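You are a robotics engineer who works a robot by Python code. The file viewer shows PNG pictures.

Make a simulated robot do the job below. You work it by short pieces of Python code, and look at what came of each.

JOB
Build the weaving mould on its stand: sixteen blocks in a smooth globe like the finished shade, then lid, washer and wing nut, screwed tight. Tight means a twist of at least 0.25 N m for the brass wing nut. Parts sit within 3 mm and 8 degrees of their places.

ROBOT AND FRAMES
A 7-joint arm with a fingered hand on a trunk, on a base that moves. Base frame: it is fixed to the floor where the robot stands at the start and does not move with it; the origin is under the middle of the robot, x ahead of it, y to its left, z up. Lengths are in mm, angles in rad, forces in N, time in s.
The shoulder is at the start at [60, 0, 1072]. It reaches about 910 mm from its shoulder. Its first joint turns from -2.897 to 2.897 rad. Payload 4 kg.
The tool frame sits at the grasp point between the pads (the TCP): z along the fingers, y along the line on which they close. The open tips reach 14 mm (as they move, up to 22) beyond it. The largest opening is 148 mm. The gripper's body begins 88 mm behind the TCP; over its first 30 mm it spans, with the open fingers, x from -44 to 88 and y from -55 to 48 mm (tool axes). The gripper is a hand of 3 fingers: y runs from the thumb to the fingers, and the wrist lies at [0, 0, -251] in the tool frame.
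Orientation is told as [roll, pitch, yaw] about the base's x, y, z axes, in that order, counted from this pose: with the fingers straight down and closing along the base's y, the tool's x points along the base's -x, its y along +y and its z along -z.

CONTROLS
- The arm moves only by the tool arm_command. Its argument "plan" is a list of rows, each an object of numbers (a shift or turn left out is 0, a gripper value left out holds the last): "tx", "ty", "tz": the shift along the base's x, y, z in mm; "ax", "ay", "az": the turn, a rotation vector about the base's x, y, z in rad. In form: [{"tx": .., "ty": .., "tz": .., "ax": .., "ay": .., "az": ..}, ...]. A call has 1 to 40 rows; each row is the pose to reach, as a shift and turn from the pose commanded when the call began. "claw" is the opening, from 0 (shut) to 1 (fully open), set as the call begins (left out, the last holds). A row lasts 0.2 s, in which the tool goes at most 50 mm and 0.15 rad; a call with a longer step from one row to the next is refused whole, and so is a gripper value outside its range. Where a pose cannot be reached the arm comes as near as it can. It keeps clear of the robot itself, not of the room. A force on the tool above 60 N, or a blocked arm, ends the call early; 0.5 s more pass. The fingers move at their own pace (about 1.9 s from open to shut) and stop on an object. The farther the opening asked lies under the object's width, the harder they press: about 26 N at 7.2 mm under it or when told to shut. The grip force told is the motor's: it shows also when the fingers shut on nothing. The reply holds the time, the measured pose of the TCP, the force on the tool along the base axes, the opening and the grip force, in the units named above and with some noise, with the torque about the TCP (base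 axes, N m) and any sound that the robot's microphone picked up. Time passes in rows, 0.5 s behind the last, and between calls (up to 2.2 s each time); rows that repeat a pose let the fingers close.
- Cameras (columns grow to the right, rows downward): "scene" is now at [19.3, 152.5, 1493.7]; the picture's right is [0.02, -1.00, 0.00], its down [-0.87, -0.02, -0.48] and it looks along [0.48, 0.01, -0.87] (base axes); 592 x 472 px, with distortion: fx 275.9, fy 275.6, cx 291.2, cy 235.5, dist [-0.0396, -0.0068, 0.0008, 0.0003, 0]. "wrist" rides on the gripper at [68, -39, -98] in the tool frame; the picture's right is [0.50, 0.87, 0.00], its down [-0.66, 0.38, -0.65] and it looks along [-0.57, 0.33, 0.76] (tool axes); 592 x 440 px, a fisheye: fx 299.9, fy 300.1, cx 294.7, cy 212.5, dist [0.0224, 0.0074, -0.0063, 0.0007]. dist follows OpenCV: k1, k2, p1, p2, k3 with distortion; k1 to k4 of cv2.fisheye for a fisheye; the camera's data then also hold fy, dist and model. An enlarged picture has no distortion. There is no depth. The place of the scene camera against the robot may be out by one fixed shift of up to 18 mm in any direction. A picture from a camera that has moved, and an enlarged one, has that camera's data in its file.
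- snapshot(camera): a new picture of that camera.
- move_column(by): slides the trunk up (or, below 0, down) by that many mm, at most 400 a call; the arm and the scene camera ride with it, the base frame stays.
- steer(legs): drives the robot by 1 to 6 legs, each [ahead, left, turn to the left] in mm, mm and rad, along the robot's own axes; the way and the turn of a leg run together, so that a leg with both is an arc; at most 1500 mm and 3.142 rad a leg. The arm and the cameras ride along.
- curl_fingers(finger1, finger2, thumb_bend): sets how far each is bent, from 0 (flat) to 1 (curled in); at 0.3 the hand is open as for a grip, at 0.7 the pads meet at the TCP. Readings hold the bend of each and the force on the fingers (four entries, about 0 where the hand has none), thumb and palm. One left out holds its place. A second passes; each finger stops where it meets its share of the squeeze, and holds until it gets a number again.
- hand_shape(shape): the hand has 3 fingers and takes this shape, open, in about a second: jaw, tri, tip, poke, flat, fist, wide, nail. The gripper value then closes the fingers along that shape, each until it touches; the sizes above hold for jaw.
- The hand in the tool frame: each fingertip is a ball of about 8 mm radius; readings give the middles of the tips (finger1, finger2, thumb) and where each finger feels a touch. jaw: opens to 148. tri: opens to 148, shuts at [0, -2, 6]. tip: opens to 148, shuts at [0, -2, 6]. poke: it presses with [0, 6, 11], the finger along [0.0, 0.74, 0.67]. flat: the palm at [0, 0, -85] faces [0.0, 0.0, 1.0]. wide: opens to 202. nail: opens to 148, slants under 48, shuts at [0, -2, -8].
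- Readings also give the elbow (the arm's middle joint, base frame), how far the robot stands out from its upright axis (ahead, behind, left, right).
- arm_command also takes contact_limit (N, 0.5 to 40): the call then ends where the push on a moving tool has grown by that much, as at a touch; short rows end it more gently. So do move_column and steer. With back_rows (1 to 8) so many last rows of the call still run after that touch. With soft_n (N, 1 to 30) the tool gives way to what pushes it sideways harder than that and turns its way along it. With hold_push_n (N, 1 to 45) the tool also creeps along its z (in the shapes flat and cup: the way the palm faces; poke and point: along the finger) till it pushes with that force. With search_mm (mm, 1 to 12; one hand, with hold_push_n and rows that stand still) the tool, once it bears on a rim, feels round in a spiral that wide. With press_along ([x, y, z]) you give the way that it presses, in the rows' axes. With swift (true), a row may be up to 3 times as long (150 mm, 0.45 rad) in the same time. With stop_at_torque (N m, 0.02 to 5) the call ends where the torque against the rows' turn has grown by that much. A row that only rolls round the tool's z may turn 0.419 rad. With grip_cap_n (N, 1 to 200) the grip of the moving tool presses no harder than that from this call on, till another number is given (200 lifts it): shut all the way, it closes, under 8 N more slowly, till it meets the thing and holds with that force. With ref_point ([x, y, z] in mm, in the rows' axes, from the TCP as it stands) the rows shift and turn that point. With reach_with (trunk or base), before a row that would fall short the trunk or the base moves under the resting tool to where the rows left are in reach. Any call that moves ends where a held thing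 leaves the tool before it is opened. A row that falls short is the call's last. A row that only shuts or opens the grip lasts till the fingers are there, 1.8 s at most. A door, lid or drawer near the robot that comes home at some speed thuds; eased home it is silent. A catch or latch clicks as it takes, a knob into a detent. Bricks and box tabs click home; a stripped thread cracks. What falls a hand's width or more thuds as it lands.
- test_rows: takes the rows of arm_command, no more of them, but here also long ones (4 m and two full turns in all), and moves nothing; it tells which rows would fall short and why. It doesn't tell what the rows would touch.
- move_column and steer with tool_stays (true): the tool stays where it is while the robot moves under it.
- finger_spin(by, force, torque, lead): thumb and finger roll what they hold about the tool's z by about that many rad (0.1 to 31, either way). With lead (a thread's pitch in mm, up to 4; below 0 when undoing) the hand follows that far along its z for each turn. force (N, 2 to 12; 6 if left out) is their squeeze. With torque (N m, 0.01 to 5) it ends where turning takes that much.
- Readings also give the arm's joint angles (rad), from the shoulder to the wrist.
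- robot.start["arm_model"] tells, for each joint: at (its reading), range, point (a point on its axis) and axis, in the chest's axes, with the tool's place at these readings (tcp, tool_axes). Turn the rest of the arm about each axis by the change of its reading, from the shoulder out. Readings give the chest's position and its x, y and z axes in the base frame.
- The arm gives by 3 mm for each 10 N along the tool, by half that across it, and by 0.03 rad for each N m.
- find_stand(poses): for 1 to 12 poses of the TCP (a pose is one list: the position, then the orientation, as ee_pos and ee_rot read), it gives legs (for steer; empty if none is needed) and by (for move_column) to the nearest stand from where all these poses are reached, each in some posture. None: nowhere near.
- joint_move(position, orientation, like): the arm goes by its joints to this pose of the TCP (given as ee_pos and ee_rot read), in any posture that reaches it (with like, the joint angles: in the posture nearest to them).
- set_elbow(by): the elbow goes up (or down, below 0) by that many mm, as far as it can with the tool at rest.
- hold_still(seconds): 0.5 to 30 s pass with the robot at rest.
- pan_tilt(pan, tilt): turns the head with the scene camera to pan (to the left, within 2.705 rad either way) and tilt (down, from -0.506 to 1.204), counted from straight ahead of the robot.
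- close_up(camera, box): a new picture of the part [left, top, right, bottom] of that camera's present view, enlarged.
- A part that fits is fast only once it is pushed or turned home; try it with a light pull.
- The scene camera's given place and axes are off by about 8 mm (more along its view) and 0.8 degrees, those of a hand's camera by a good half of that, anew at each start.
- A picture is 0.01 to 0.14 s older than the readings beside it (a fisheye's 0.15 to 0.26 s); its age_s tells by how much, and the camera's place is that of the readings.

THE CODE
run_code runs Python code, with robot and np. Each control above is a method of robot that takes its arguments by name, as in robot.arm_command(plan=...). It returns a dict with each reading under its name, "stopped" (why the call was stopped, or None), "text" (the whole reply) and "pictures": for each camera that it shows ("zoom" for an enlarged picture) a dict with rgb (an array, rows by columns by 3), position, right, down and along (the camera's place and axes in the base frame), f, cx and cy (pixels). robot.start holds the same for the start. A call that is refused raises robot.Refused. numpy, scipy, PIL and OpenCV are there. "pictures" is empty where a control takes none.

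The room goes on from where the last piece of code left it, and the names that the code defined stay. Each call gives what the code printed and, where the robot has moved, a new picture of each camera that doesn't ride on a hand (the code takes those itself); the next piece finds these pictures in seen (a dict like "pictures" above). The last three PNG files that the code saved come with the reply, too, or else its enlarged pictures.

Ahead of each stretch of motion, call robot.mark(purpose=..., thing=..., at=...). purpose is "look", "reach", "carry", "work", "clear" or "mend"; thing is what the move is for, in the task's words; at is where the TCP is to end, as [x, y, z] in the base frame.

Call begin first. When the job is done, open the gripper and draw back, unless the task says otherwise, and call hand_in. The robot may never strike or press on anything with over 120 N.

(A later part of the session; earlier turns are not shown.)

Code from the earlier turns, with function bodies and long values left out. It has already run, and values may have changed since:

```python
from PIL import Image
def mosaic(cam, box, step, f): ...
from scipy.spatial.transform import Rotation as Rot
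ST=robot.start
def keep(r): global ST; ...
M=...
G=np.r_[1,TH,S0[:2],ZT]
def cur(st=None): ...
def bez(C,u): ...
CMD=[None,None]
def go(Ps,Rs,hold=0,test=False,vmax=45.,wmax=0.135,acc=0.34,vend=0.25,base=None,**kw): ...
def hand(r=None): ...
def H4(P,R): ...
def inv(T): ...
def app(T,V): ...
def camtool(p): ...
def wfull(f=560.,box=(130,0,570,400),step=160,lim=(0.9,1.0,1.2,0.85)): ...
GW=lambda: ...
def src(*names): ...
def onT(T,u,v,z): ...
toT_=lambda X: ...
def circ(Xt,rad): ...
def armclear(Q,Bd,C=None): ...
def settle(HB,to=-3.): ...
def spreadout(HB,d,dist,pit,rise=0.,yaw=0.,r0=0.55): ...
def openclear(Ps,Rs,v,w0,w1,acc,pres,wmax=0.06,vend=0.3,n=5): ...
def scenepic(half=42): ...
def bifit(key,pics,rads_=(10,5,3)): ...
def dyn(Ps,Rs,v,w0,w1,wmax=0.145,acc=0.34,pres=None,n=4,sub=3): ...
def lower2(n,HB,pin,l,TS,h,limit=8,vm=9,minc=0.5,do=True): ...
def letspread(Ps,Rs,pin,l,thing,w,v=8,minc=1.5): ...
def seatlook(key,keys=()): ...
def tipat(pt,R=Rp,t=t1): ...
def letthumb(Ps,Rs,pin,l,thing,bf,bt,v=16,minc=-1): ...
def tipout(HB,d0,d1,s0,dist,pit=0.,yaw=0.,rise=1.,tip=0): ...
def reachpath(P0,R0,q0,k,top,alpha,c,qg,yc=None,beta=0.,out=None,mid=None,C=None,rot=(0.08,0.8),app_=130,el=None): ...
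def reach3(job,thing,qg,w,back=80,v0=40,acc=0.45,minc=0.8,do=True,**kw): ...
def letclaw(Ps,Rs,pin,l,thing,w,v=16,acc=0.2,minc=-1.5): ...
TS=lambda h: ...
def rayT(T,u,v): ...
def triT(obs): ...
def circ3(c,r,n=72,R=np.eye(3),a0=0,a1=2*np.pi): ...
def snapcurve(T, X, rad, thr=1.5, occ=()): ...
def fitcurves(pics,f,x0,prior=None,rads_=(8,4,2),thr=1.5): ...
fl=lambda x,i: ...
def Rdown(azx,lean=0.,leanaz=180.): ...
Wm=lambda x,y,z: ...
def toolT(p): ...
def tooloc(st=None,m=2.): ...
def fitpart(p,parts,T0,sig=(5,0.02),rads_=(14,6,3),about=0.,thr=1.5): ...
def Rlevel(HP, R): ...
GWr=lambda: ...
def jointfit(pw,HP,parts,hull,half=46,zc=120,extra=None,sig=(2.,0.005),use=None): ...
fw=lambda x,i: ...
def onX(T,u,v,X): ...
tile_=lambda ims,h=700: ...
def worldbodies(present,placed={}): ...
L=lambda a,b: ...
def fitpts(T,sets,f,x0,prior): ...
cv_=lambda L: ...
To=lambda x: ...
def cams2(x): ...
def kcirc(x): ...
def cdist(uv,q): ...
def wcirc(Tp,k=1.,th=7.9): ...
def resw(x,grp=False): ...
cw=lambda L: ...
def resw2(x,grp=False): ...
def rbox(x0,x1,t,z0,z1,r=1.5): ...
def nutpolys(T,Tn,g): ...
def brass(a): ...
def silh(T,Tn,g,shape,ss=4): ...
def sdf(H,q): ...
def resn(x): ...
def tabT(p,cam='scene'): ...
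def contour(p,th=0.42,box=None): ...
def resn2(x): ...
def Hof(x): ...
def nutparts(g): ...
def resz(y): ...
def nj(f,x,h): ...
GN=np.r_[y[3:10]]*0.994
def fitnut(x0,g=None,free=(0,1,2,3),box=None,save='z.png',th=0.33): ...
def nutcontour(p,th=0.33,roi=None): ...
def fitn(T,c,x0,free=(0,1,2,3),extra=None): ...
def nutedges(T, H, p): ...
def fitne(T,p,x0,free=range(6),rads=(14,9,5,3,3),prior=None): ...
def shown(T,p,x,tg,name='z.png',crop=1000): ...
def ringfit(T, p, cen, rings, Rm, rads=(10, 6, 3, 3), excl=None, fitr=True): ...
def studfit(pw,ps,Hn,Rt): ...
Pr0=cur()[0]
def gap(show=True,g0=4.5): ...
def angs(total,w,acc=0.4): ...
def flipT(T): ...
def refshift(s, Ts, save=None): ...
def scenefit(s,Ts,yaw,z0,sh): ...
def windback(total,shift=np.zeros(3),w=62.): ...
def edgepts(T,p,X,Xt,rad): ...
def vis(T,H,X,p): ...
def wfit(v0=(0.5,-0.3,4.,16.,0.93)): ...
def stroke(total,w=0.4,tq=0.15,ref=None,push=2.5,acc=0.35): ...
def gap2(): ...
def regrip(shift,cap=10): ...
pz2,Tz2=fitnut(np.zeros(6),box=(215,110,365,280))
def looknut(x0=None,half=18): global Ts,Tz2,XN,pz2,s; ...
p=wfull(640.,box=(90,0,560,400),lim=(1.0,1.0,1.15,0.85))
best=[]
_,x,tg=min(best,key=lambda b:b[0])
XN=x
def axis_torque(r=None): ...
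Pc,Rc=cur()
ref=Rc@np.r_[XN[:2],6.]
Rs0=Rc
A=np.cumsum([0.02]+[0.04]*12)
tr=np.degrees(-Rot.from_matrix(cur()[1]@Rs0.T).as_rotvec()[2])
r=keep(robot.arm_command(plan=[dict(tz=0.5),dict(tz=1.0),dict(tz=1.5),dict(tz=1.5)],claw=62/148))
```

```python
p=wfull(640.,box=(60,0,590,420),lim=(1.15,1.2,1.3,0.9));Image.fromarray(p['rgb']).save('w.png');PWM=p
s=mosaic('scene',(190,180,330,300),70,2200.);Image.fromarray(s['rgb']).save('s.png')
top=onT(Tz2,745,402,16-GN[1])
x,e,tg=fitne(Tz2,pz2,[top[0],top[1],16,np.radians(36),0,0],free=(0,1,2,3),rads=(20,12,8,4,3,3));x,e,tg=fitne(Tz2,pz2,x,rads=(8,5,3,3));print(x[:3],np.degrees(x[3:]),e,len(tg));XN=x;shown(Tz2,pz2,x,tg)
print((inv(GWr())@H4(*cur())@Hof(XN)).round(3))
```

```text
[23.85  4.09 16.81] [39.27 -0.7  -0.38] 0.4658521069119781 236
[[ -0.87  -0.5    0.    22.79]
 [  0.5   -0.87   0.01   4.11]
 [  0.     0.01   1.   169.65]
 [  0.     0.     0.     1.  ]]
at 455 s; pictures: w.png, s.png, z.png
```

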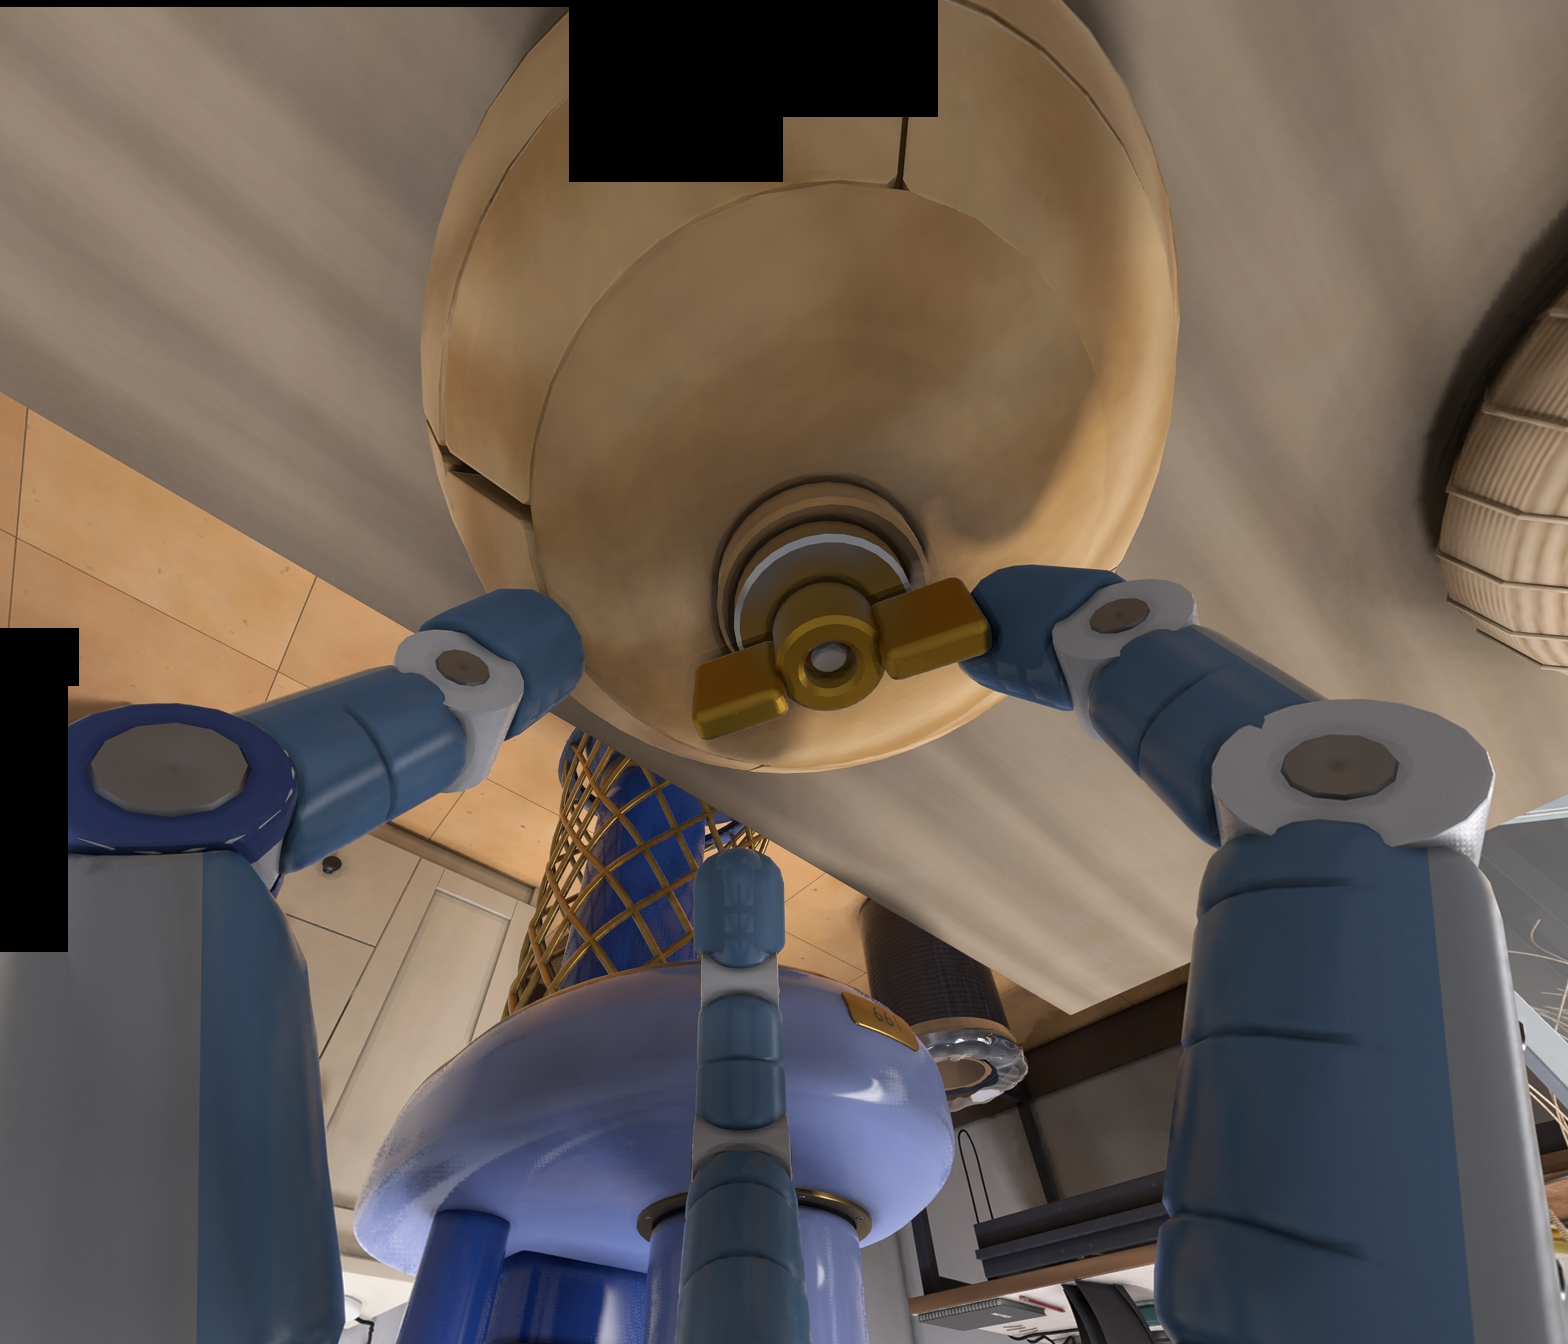

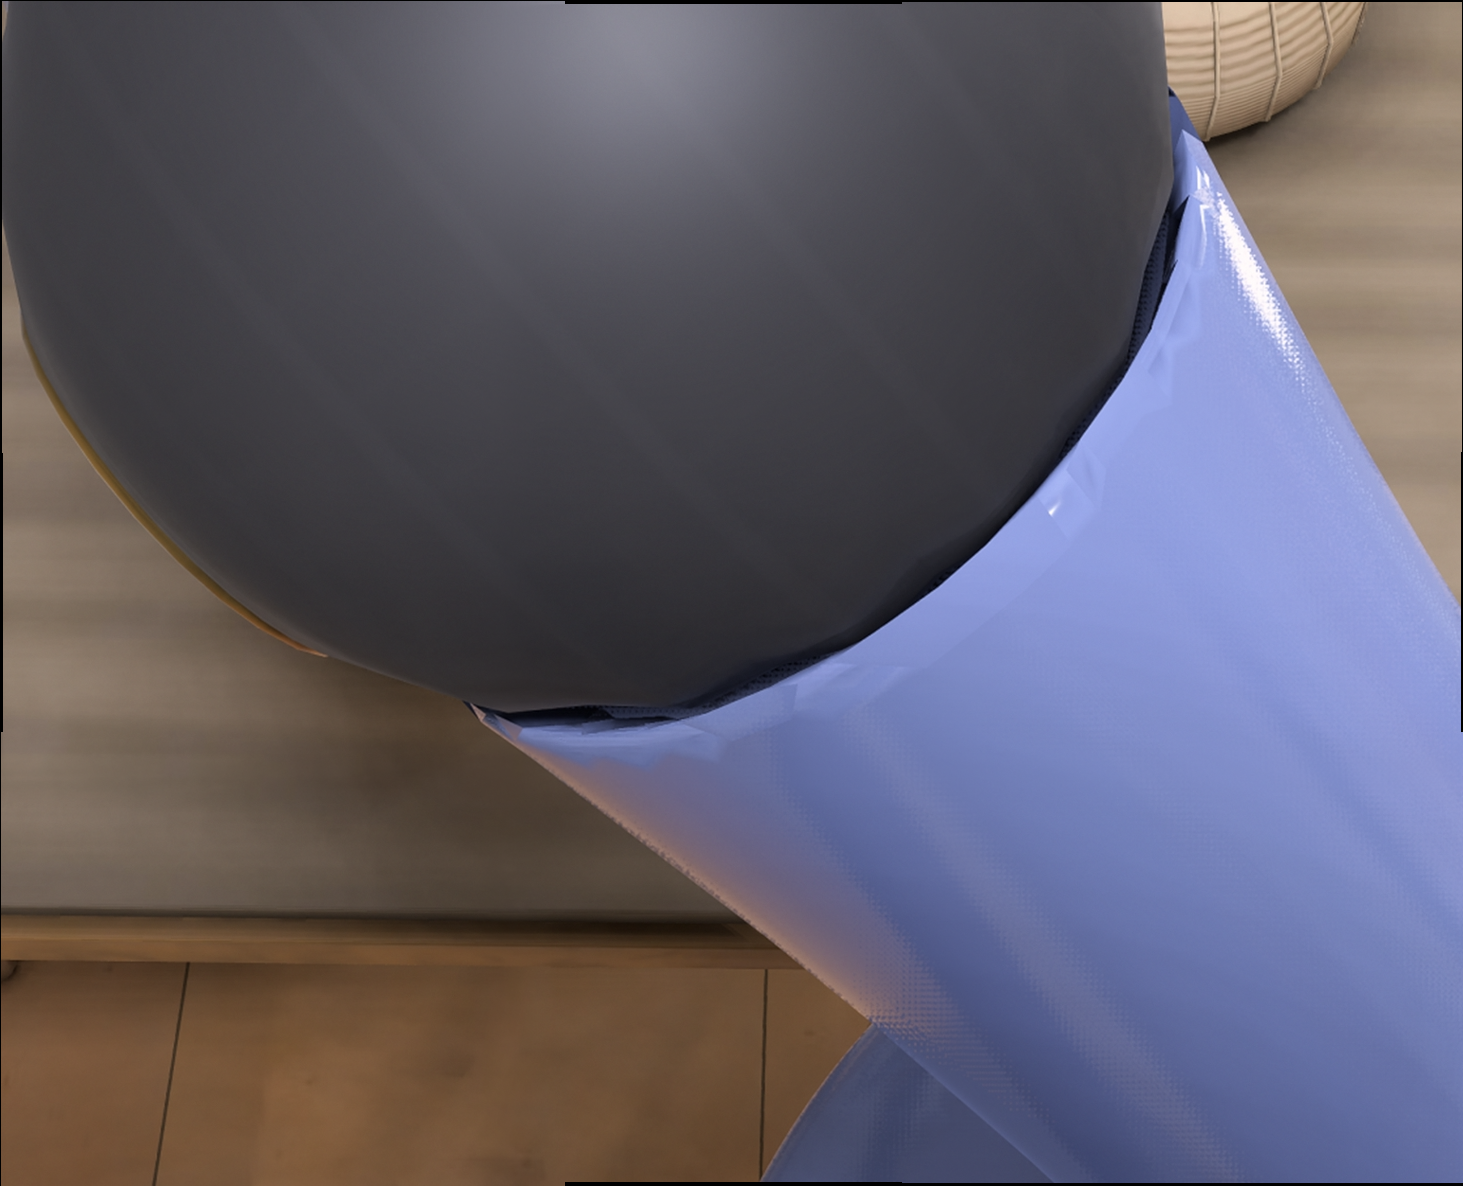

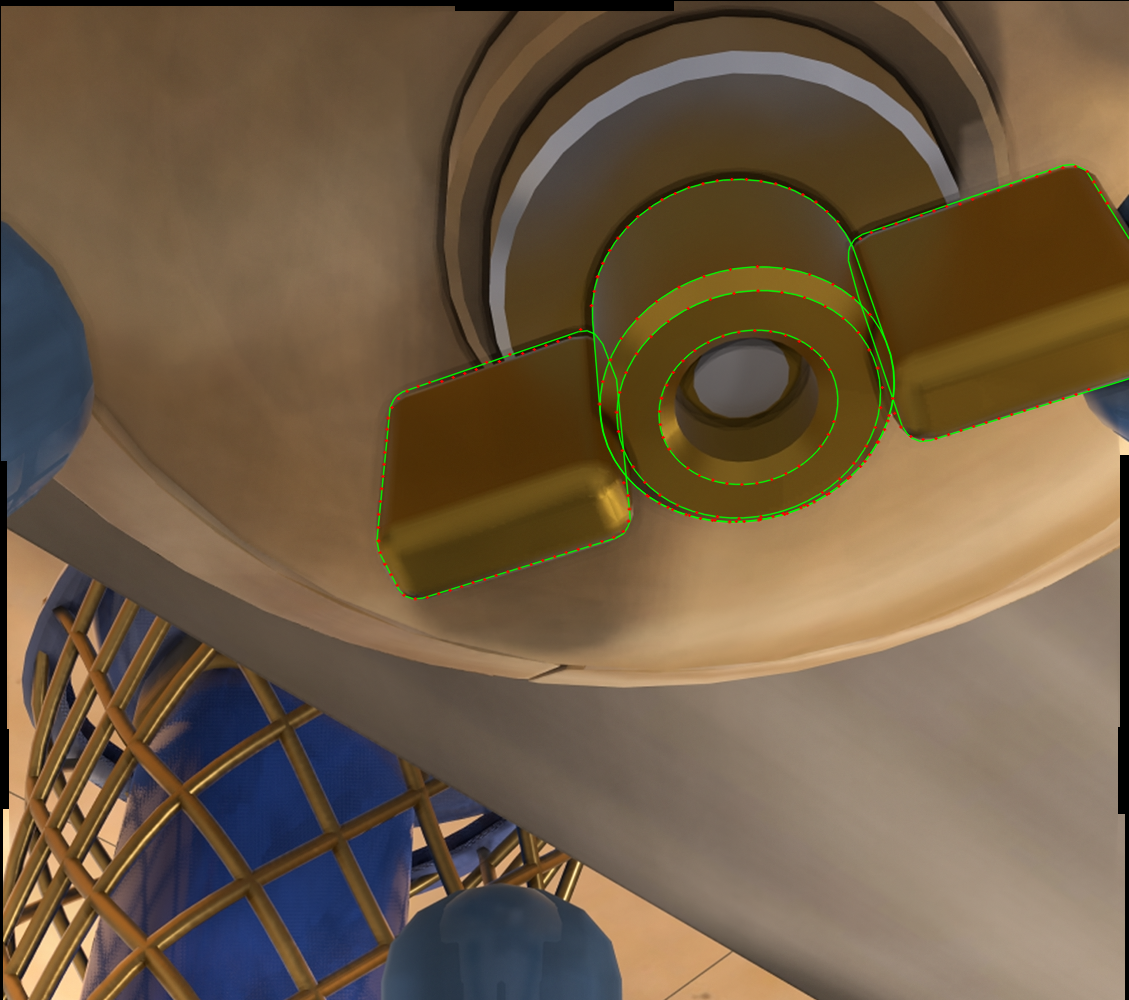

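```python
def camtable(p,st=None):
    Tt=inv(GWr())@H4(*cur(st));T=toolT(p);T2=dict(T);T2['position']=app(Tt,(T['position']*G[0])[None])[0]/G[0]
    for k in('right','down','along'):T2[k]=Tt[:3,:3]@T[k]
    return T2
Tm=camtable(PWM);cen=(inv(GWr())@H4(*cur())@Hof(XN))[:3,3]
for u_,v_,z in[(902,187,138.5),(527,511,138.5),(765,766,138.5),(443,452,109)]:
    X=onT(Tm,u_,v_,z)-cen;print(np.hypot(*X[:2]).round(1),np.degrees(np.arctan2(X[1],X[0])).round(1))
# earlier wrist pictures (same layout as p with f=640): 448 s
p448=wfull(640.,box=(90,0,560,400),lim=(1.0,1.0,1.15,0.85))
st448=dict(ee_pos=[591.7,78.7,946.6],ee_rot=[-0.008,0.003,-2.328]);T448=camtable(p448,st448)
c448=(inv(GWr())@H4(*cur(st448))@Hof(np.r_[0.68,6.52,14.93,0,0,0]))[:3,3];print(c448)
for u_,v_,z in[(773,231,138.5),(408,452,138.5)]:
    X=onT(T448,u_,v_,z)-c448;print('448:',np.hypot(*X[:2]).round(1),np.degrees(np.arctan2(X[1],X[0])).round(1))
st375=dict(ee_pos=list(Pr0),ee_rot=[-0.005,-0.002,2.231]);T375=camtable(p448,st375)
for u_,v_,z in[(667,176,138.5),(408,424,138.5),(853,470,138.5)]:
    X=onT(T375,u_,v_,z);print('375:',np.hypot(*X[:2]).round(1),np.degrees(np.arctan2(X[1],X[0])).round(1))
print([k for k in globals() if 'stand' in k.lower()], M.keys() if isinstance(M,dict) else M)
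```

```text
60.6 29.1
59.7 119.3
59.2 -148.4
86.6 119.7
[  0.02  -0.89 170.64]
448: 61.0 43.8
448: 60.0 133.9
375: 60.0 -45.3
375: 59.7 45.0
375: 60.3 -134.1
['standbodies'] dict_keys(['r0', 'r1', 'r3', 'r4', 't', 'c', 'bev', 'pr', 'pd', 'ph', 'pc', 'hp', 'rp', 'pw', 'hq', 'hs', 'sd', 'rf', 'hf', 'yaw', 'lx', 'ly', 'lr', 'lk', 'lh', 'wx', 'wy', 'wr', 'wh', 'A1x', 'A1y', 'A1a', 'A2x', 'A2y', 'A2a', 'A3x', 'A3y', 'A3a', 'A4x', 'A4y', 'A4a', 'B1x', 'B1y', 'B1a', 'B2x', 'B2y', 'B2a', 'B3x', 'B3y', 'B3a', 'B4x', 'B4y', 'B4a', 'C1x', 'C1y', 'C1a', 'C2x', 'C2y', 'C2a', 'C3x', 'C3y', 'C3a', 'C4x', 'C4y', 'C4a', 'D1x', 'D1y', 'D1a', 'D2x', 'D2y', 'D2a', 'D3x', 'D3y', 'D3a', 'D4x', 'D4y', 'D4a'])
at 455 s; pictures: 2878_zoom.png, 2879_zoom.png, 2880_zoom.png
```

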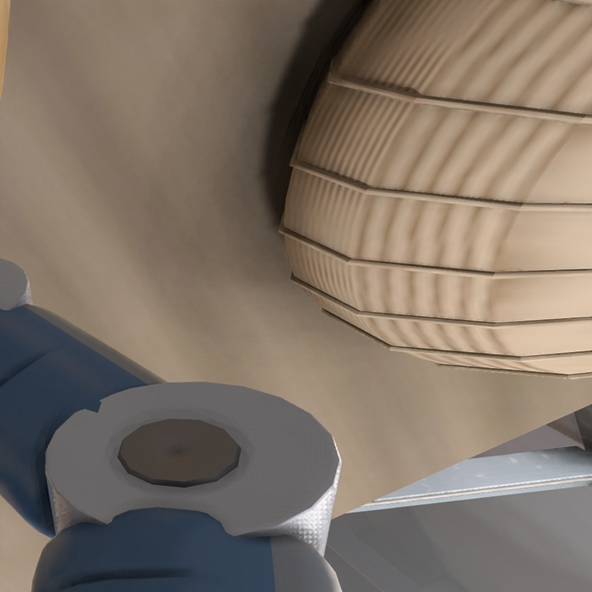

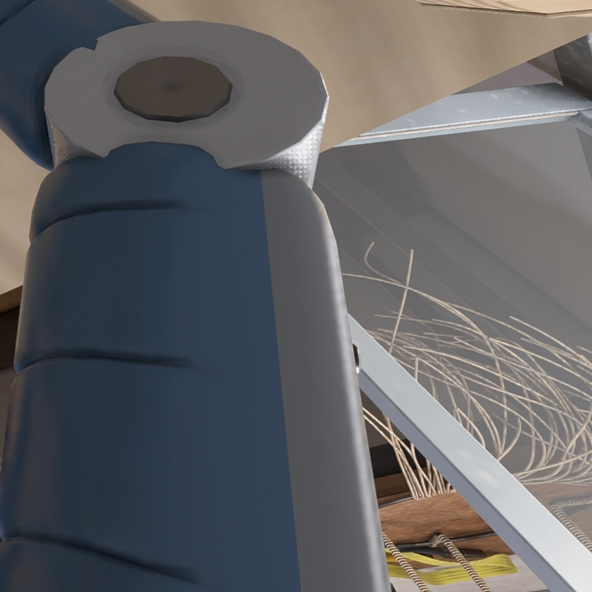

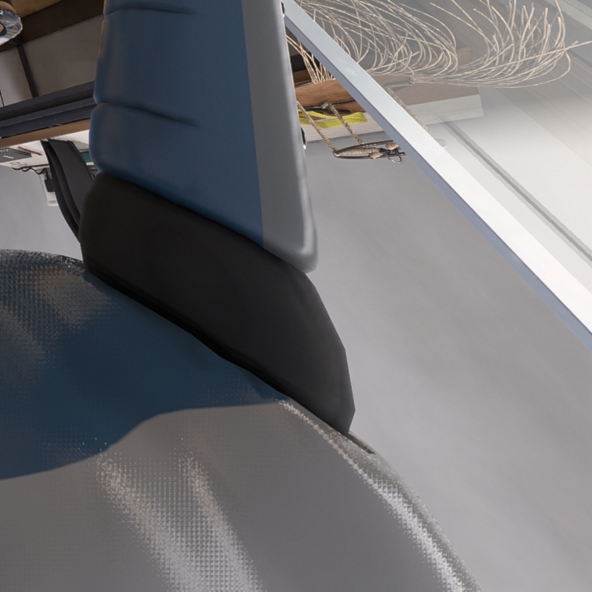

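```python
Pc,Rc=cur();TN0=H4(*cur())@Hof(XN)
d1=Rc@np.array([0.5,6.,0]);d2=Rc@np.array([5.,8.,0]);d3=Rc@np.array([17.,-3.,0])
robot.mark(purpose='mend',thing='wing nut',at=list(Pc+d2+[0,0,26]))
pts=[d1*0.35,d1*0.7,d1+[0,0,1.5],(d1+d2)/2+[0,0,6],d2+[0,0,11],d2+[0,0,16],d2+[0,0,21],d2+[0,0,26],d2+[0,0,26]]
r=keep(robot.arm_command(plan=[dict(tx=p_[0],ty=p_[1],tz=p_[2]) for p_ in pts],claw=62/148,contact_limit=6.));print(r['text'])
CMD[:]=cur()
p=wfull(640.,box=(90,0,560,400),lim=(1.0,1.0,1.15,0.85));Image.fromarray(p['rgb']).save('w.png')
def predict(Tn):
    H=inv(H4(*cur()))@Tn;return np.r_[H[:3,3],np.arctan2(-H[1,0],-H[0,0]),0,0]
def looknut2(x0,name='z.png'):
    global pz2,Tz2,XN
    raw=robot.snapshot(camera='wrist')['pictures']['wrist'];Tw=camtool(raw);X=app(Hof(x0),np.array([[0,0,10.]]))[0]-Tw['position']
    a_,b_,c_=X@Tw['right'],X@Tw['down'],X@Tw['along'];rr=np.hypot(a_,b_);th=np.arctan2(rr,c_);u_,v_=294.7+300*th*a_/rr,212.5+300*th*b_/rr
    pz2,Tz2=fitnut(np.zeros(6),box=(u_-75,max(0,v_-85),u_+60,v_+50))
    x,e,tg=fitne(Tz2,pz2,x0,free=(0,1,2,3),rads=(25,16,8,4,3));x,e,tg=fitne(Tz2,pz2,x,rads=(4,3,3));print('nut in tool',x[:3],np.degrees(x[3:]),round(e,2),len(tg));XN=x;shown(Tz2,pz2,x,tg,name,crop=1100)
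    Tn=inv(GWr())@H4(*cur())@Hof(XN);print('nut on table',Tn[:3,3],np.degrees(np.arctan2(Tn[1,0],Tn[0,0])));return Tn
Tn=looknut2(predict(TN0))
```

```text
time_s: 456.9
ee_pos: [602.0, 75.3, 973.4]
ee_rot: [-0.009, 0.001, -2.697]
wrist_force: [0.3, -0.4, 0.0]
moment: [0.0, 0.01, -0.02]
width: 61.6
grip_force: 0.2
shape: jaw
bend: [0.53, 0.53, 0.54]
finger forces: [0.0, 0.1, 0.0, 0.0, 0.0, 0.0]
fingertips: [[34.1, 20.4, 6.3], [-34.6, 18.9, 6.4], [0.4, -38.9, 6.0]]
joint angles: [-1.292, 0.483, -0.785, 1.777, 0.403, 1.04, 1.754]
elbow: [369.9, -111.3, 1356.5]
joints allow a turn about the tool's z of: [1.745, -5.236]
trunk travel left (down, up): [-506.0, 84.0]
robot x, y, heading: [287.2, -310.8, 0.276]
stands out: [493.0, 345.0, 361.0, 314.0]
chest position: [287.6, -310.5, 1070.8]
chest axes: [[0.9628, 0.2701, 0.0], [-0.2701, 0.9628, -0.0001], [0.0, 0.0001, 1.0]]
head pan, tilt: [0.019, 1.065]
nut in tool [19.63 -2.27 42.29] [38.98 -0.79 -0.52] 0.48 262
nut on table [ 24.04   4.1  170.18] 150.76908303483745
at 457 s; pictures: scene, w.png, z.png
```

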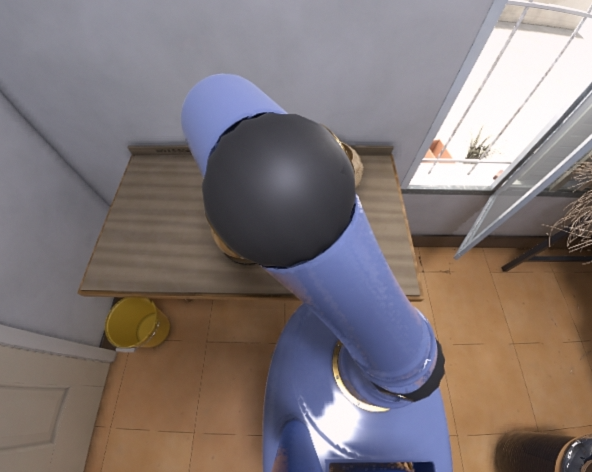

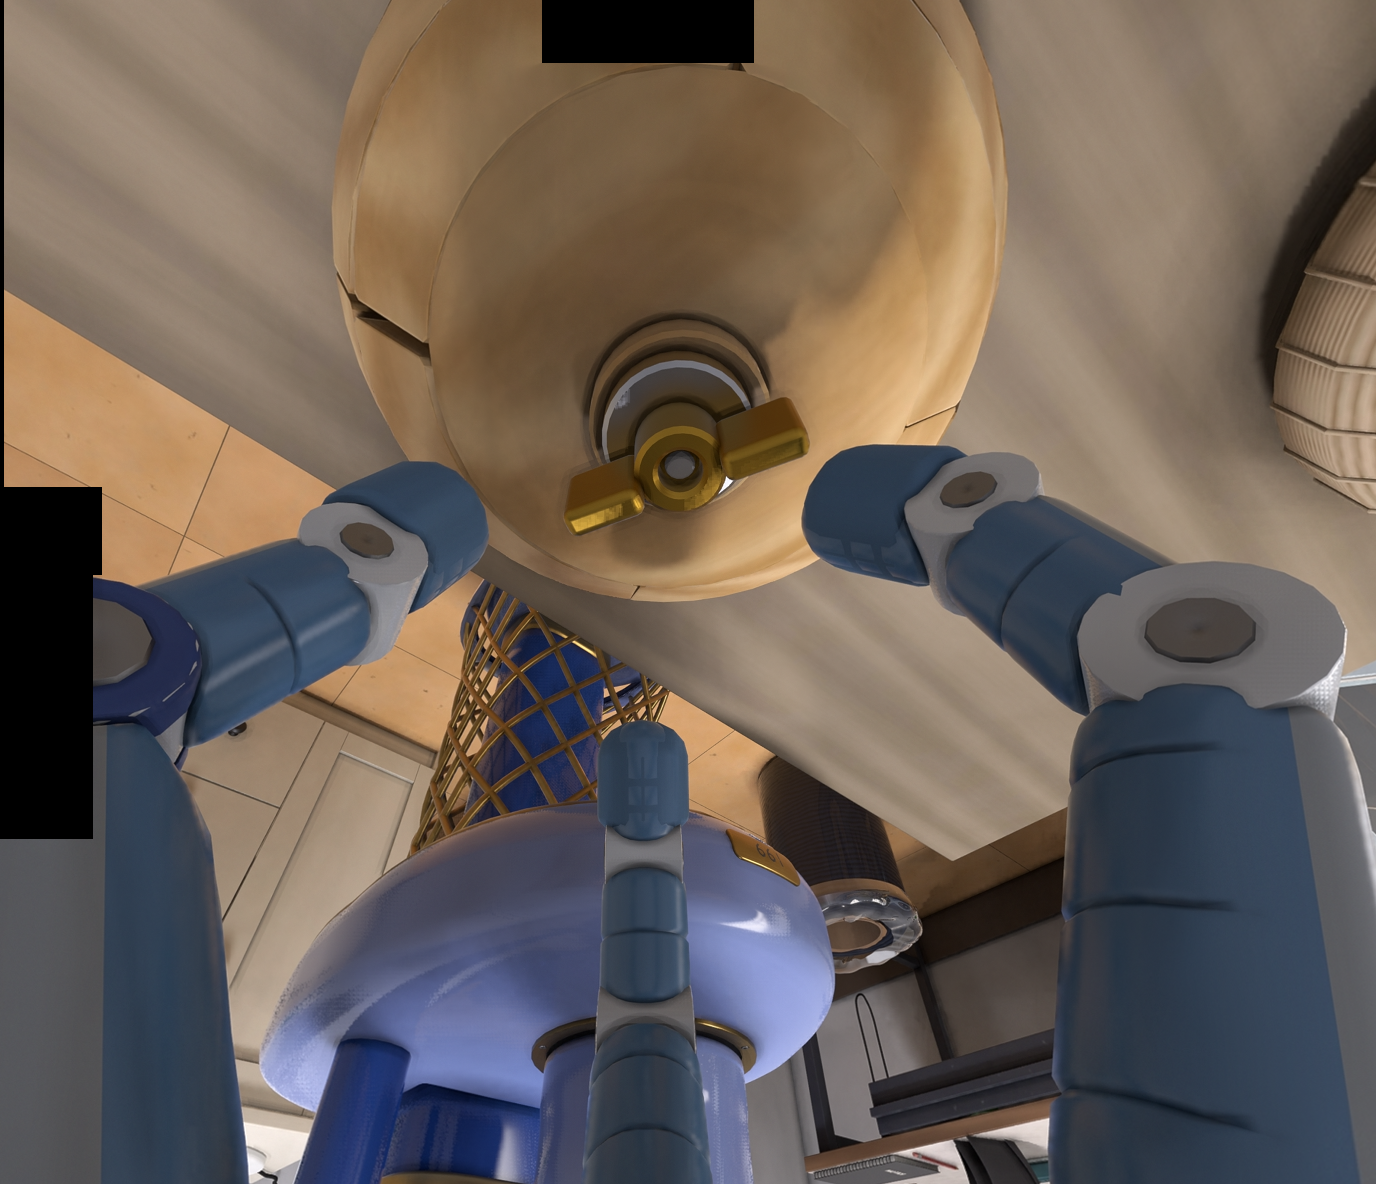

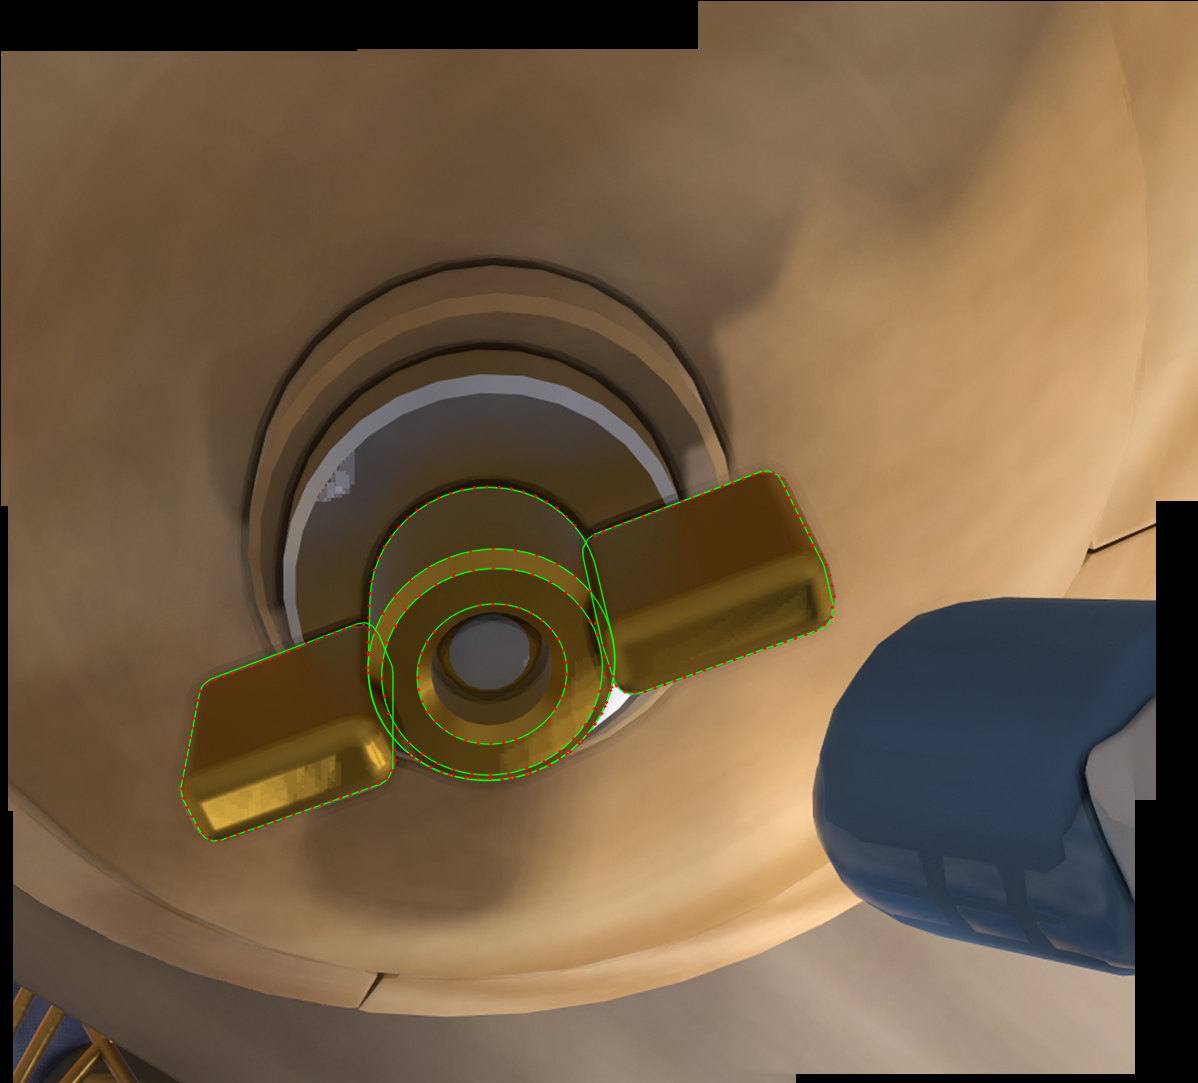

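```python
def seam(T,u_,v_,cen,z=138.5):
    X=onT(T,u_,v_,z)-cen;return np.hypot(*X[:2]).round(1),np.degrees(np.arctan2(X[1],X[0])).round(1)
Tq=camtable(pz2);print(seam(Tq,381,973,Tn[:3,3]),seam(Tq,1089,550,Tn[:3,3]))
P0,R0=cur();TN0=H4(P0,R0)@Hof(XN)
az=np.degrees(np.arctan2(R0[1,0],R0[0,0])-G[1])+(51-np.degrees(XN[3]));R1=Rdown(az)
P1=TN0[:3,3]-R1@np.array([0,12.1,18.]);print(az,(inv(H4(P1,R1))@TN0).round(2))
u=np.linspace(0,1,60);top=np.r_[P1[:2],P0[2]]
Ps=bez([P0,top+[0,0,1],top,top-[0,0,4],P1],u);v=Rot.from_matrix(R1@R0.T).as_rotvec()
Rs=[Rot.from_rotvec(v*min(1,1-(1-min(1,x_/0.6))**2)).as_matrix()@R0 for x_ in u]
# clearance of the three fingertips to the nut along the way
def tipclear(P,R,rho):
    o=1e9
    for a_ in(30,150,270):
        for k in(0,5,10):
            c_=P+R@np.array([(rho+k*0.8)*np.cos(np.radians(a_)),(rho+k*0.8)*np.sin(np.radians(a_)),6-k*0.6]);Y=app(inv(TN0),c_[None])[0]
            dw=np.linalg.norm([max(abs(Y[0])-GN[3],0),max(abs(Y[1])-GN[4]/2,0),max(Y[2]-GN[6],0)]);dh=np.hypot(max(np.hypot(*Y[:2])-GN[0],0),max(Y[2]-GN[1],0));o=min(o,dw-8.5,dh-8.5)
    return round(o,1)
print([tipclear(P,R,24.3) for P,R in zip(Ps[::4],Rs[::4])],tipclear(Ps[-1],Rs[-1],24.3))
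robot.mark(purpose='reach',thing='wing nut',at=list(P1))
CMD[:]=[P0,R0]
go(Ps,Rs,hold=1,vmax=5.,wmax=0.07,acc=0.6,vend=0.5,claw=31.6/148,contact_limit=3.);hand()
Tn=looknut2(predict(TN0))
```

```text
(np.float64(59.5), np.float64(-148.9)) (np.float64(60.8), np.float64(-59.1))
21.7677072390577 [[-0.63 -0.78  0.01  0.  ]
 [-0.78  0.63 -0.   12.1 ]
 [-0.   -0.01 -1.   18.  ]
 [ 0.    0.    0.    1.  ]]
[np.float64(8.7), np.float64(7.9), np.float64(8.0), np.float64(8.1), np.float64(8.8), np.float64(9.4), np.float64(9.8), np.float64(9.9), np.float64(9.6), np.float64(8.8), np.float64(7.8), np.float64(6.6), np.float64(5.5), np.float64(4.9), np.float64(3.5)] 3.4
rows 11 stopped None t 459.3 err [ 0.84 -0.55  0.95] [-0.01  0.21  0.01] F [-0.3, -0.8, -0.5] M [0.01, 0.01, -0.01] q [-1.21, 0.569, -0.696, 1.7, 0.417, 1.03, 1.562] {}
{'width': 32.1, 'grip_force': 0.0, 'bend': [0.61, 0.62, 0.61], 'finger forces': [0.0, 0.0, 0.0, 0.0, 0.0, 0.1], 'fingertips': [[20.8, 11.3, 6.1], [-21.0, 12.3, 6.0], [0.7, -24.6, 6.1]]}
nut in tool [-0.65 13.23 19.51] [50.61  0.02  0.06] 0.47 210
nut on table [ 24.46   2.06 169.59] 151.16781481479532
at 459 s; pictures: scene, z.png
```

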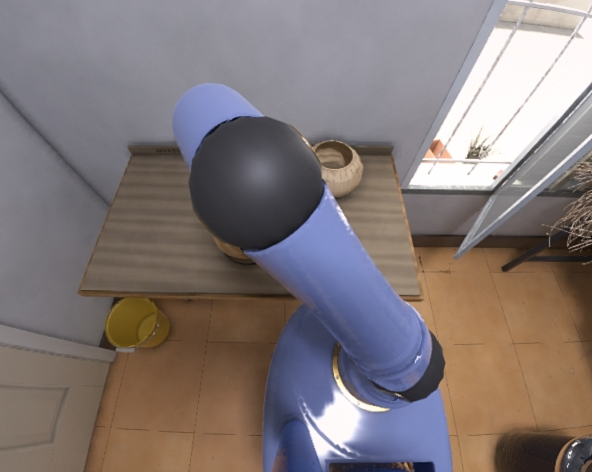

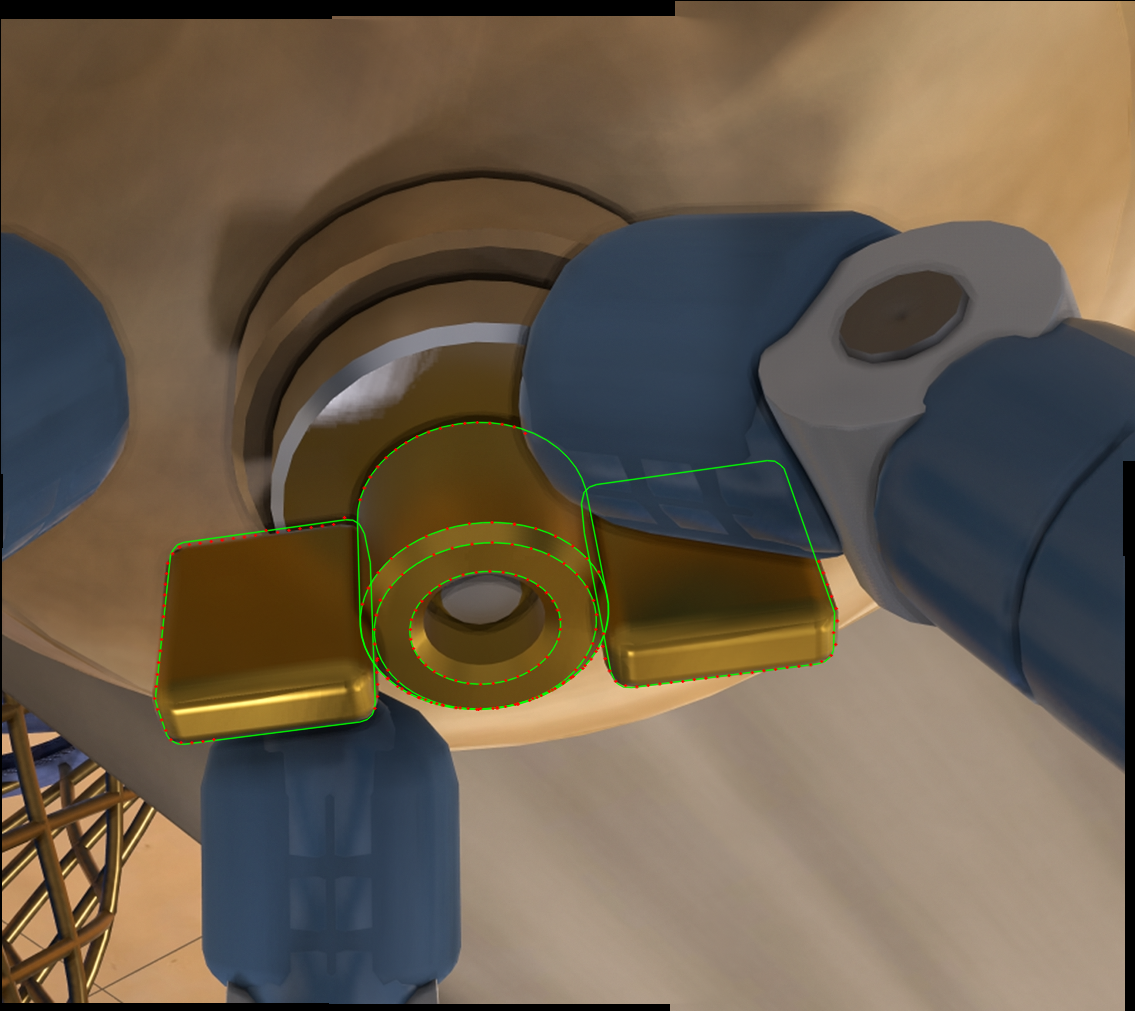

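```python
Pc,Rc=cur();sh_=Rc@np.array([-0.5,1.4,1.8]);ref=Rc@np.array([-0.1,11.8,6.]);TN0=H4(Pc,Rc)@Hof(XN)
robot.mark(purpose='work',thing='wing nut',at=list(Pc+sh_))
A=np.cumsum([0.06,0.09,0.09,0.06]+[0.035]*10);k=np.minimum(1,np.arange(1,len(A)+1)/2.)
rows=[dict(tx=sh_[0]*k_,ty=sh_[1]*k_,tz=sh_[2]*k_,az=-a) for a,k_ in zip(A,k)]
r=keep(robot.arm_command(plan=rows,ref_point=[float(v) for v in ref],stop_at_torque=0.30));print(r['text'])
tr=np.degrees(-Rot.from_matrix(cur()[1]@Rc.T).as_rotvec()[2]);print('turned',tr)
x0=predict(TN0);x0[3]=max(x0[3],np.radians(22));Tn=looknut2(x0);print('axis torque',axis_torque())
p=wfull(640.,box=(90,0,560,400),lim=(1.0,1.0,1.15,0.85));Image.fromarray(p['rgb']).save('w.png')
```

```text
time_s: 463.5
ee_pos: [618.0, 98.7, 946.7]
ee_rot: [0.004, 0.0, -3.109]
wrist_force: [0.9, 1.3, 0.6]
moment: [-0.05, -0.01, 0.33]
width: 32.0
grip_force: 0.0
shape: jaw
bend: [0.61, 0.6, 0.61]
finger forces: [7.6, 5.8, 0.0, 0.0, 0.0, 0.0]
fingertips: [[20.8, 11.3, 6.1], [-21.0, 13.4, 7.7], [0.7, -24.6, 6.1]]
touch: [[23.8, 18.9, 2.4], [-19.5, 7.4, 6.5], -]
joint angles: [-1.274, 0.632, -0.817, 1.674, 0.513, 1.066, 2.107]
elbow: [376.9, -77.2, 1328.0]
joints allow a turn about the tool's z of: [1.222, -6.283]
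trunk travel left (down, up): [-506.0, 84.0]
robot x, y, heading: [287.2, -310.9, 0.276]
stands out: [533.0, 345.0, 372.0, 314.0]
chest position: [287.6, -310.3, 1070.8]
chest axes: [[0.9629, 0.27, -0.0001], [-0.27, 0.9629, -0.0003], [0.0, 0.0003, 1.0]]
head pan, tilt: [0.019, 1.065]
stopped in row 14: the torque grew by the amount asked; the commanded pose is now the measured one
turned 35.63732380542612
nut in tool [-0.72 13.35 16.51] [21.21  0.14 -0.13] 0.48 191
nut on table [ 22.93   3.5  169.26] 144.93090893208466
axis torque 0.318
at 463 s; pictures: scene, z.png, w.png
```

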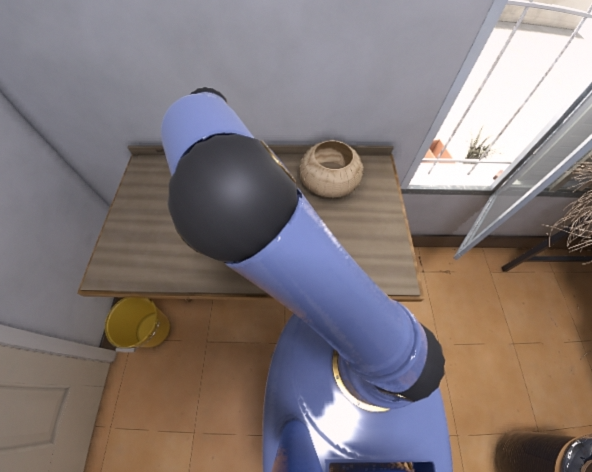

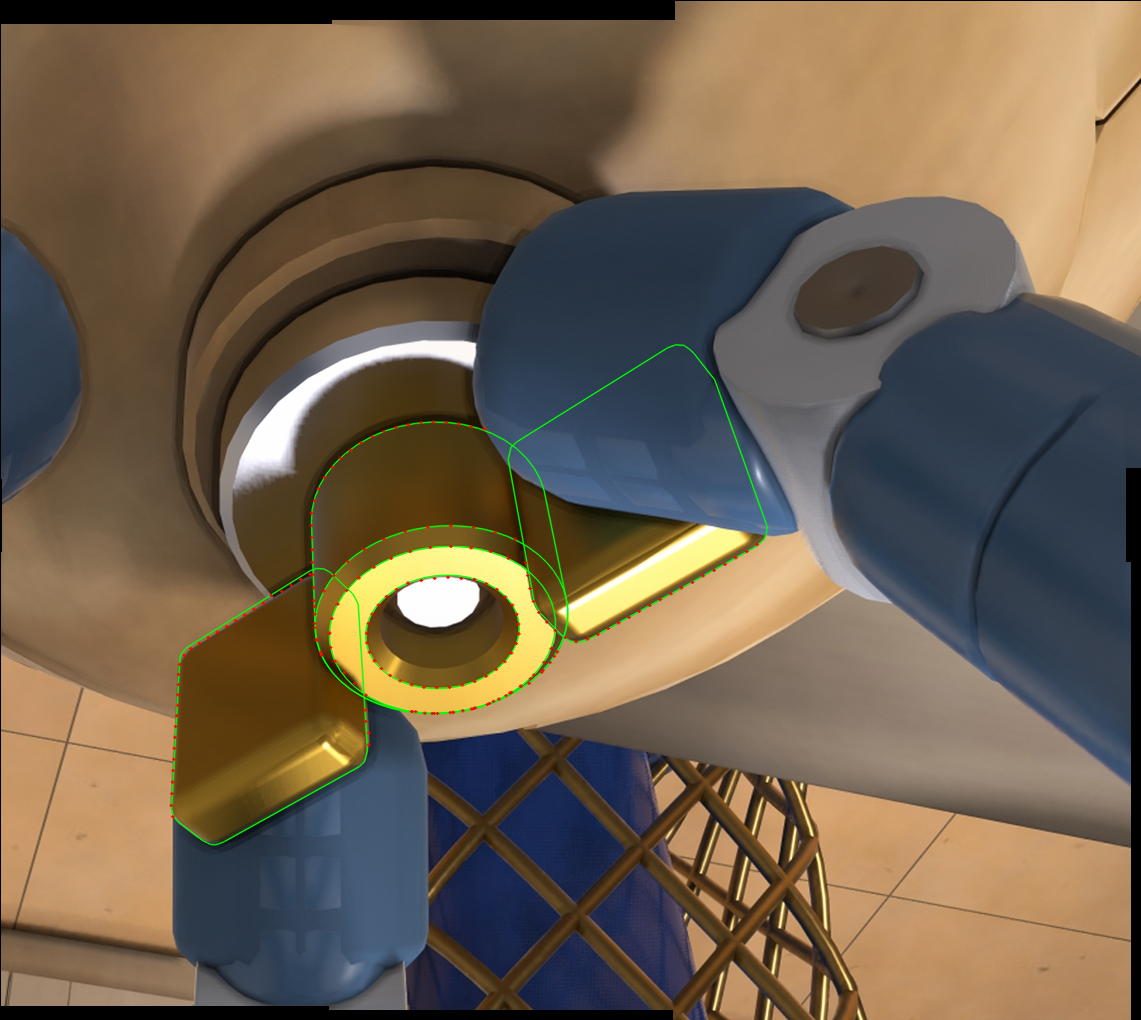

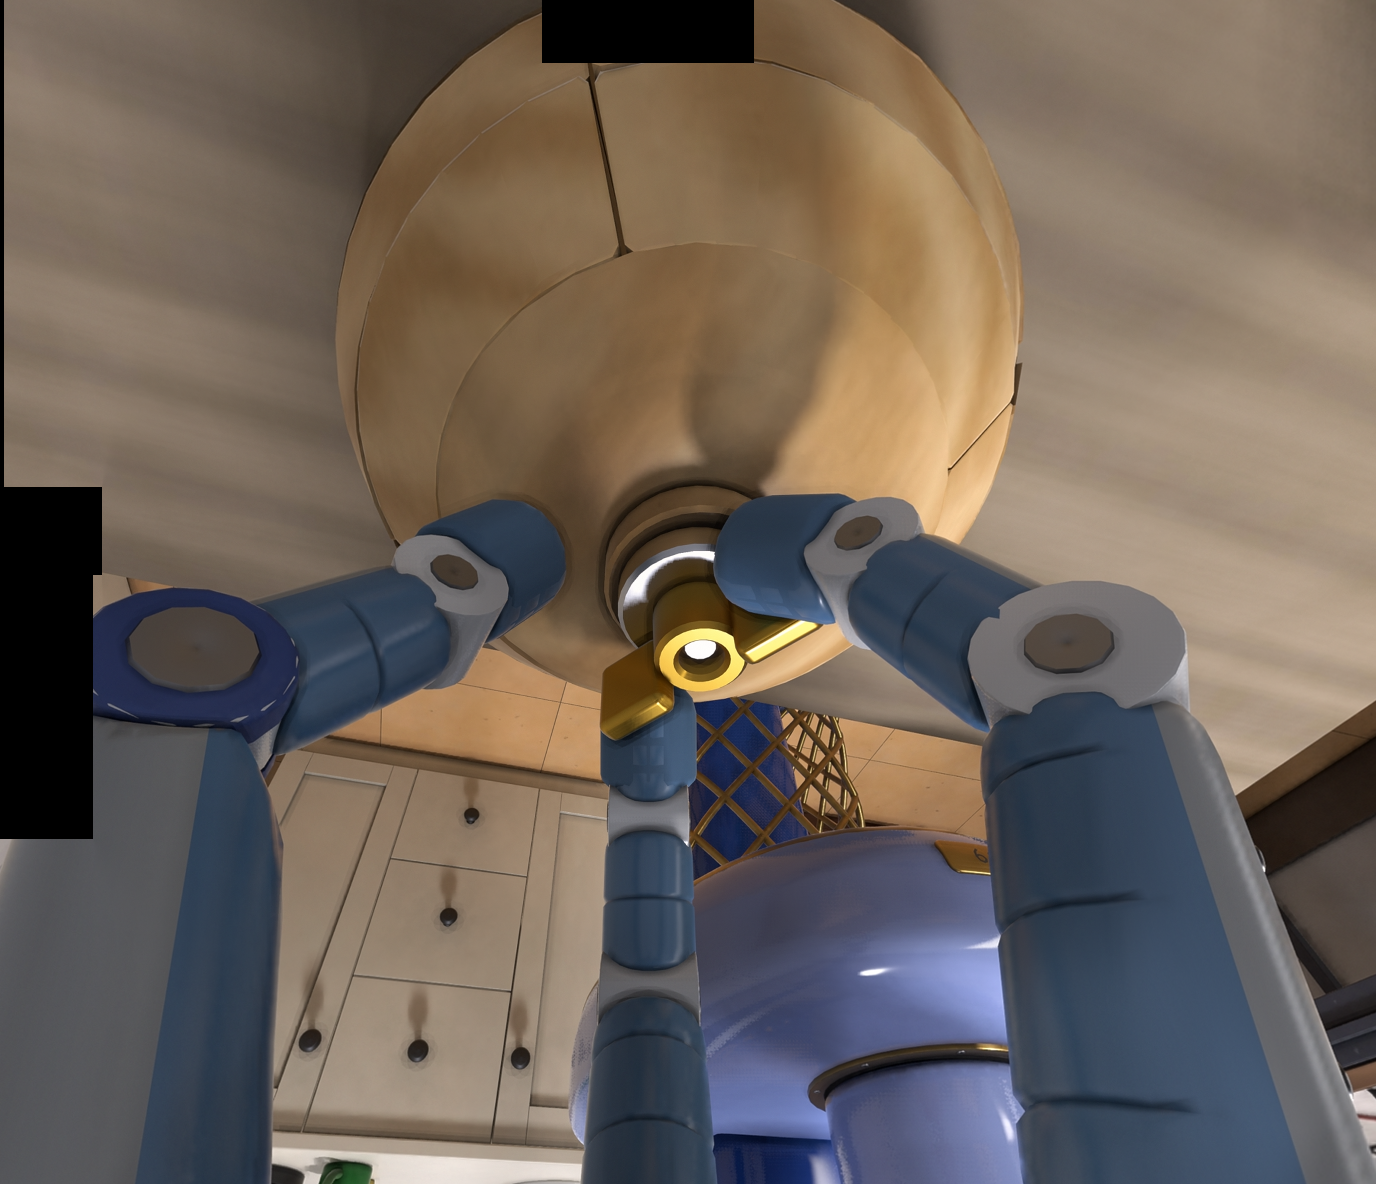

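```python
Tq=camtable(pz2);Tp_=camtable(p)
print(seam(Tq,1099,123,Tn[:3,3]),seam(Tp_,623,253,Tn[:3,3]),seam(Tp_,948,471,Tn[:3,3]))
Image.fromarray(np.zeros((4,4,3),np.uint8)).save('o.png')
```

```text
(np.float64(60.7), np.float64(-58.0)) (np.float64(61.1), np.float64(29.2)) (np.float64(60.5), np.float64(-58.5))
at 463 s; pictures: none, as the robot has not moved
```

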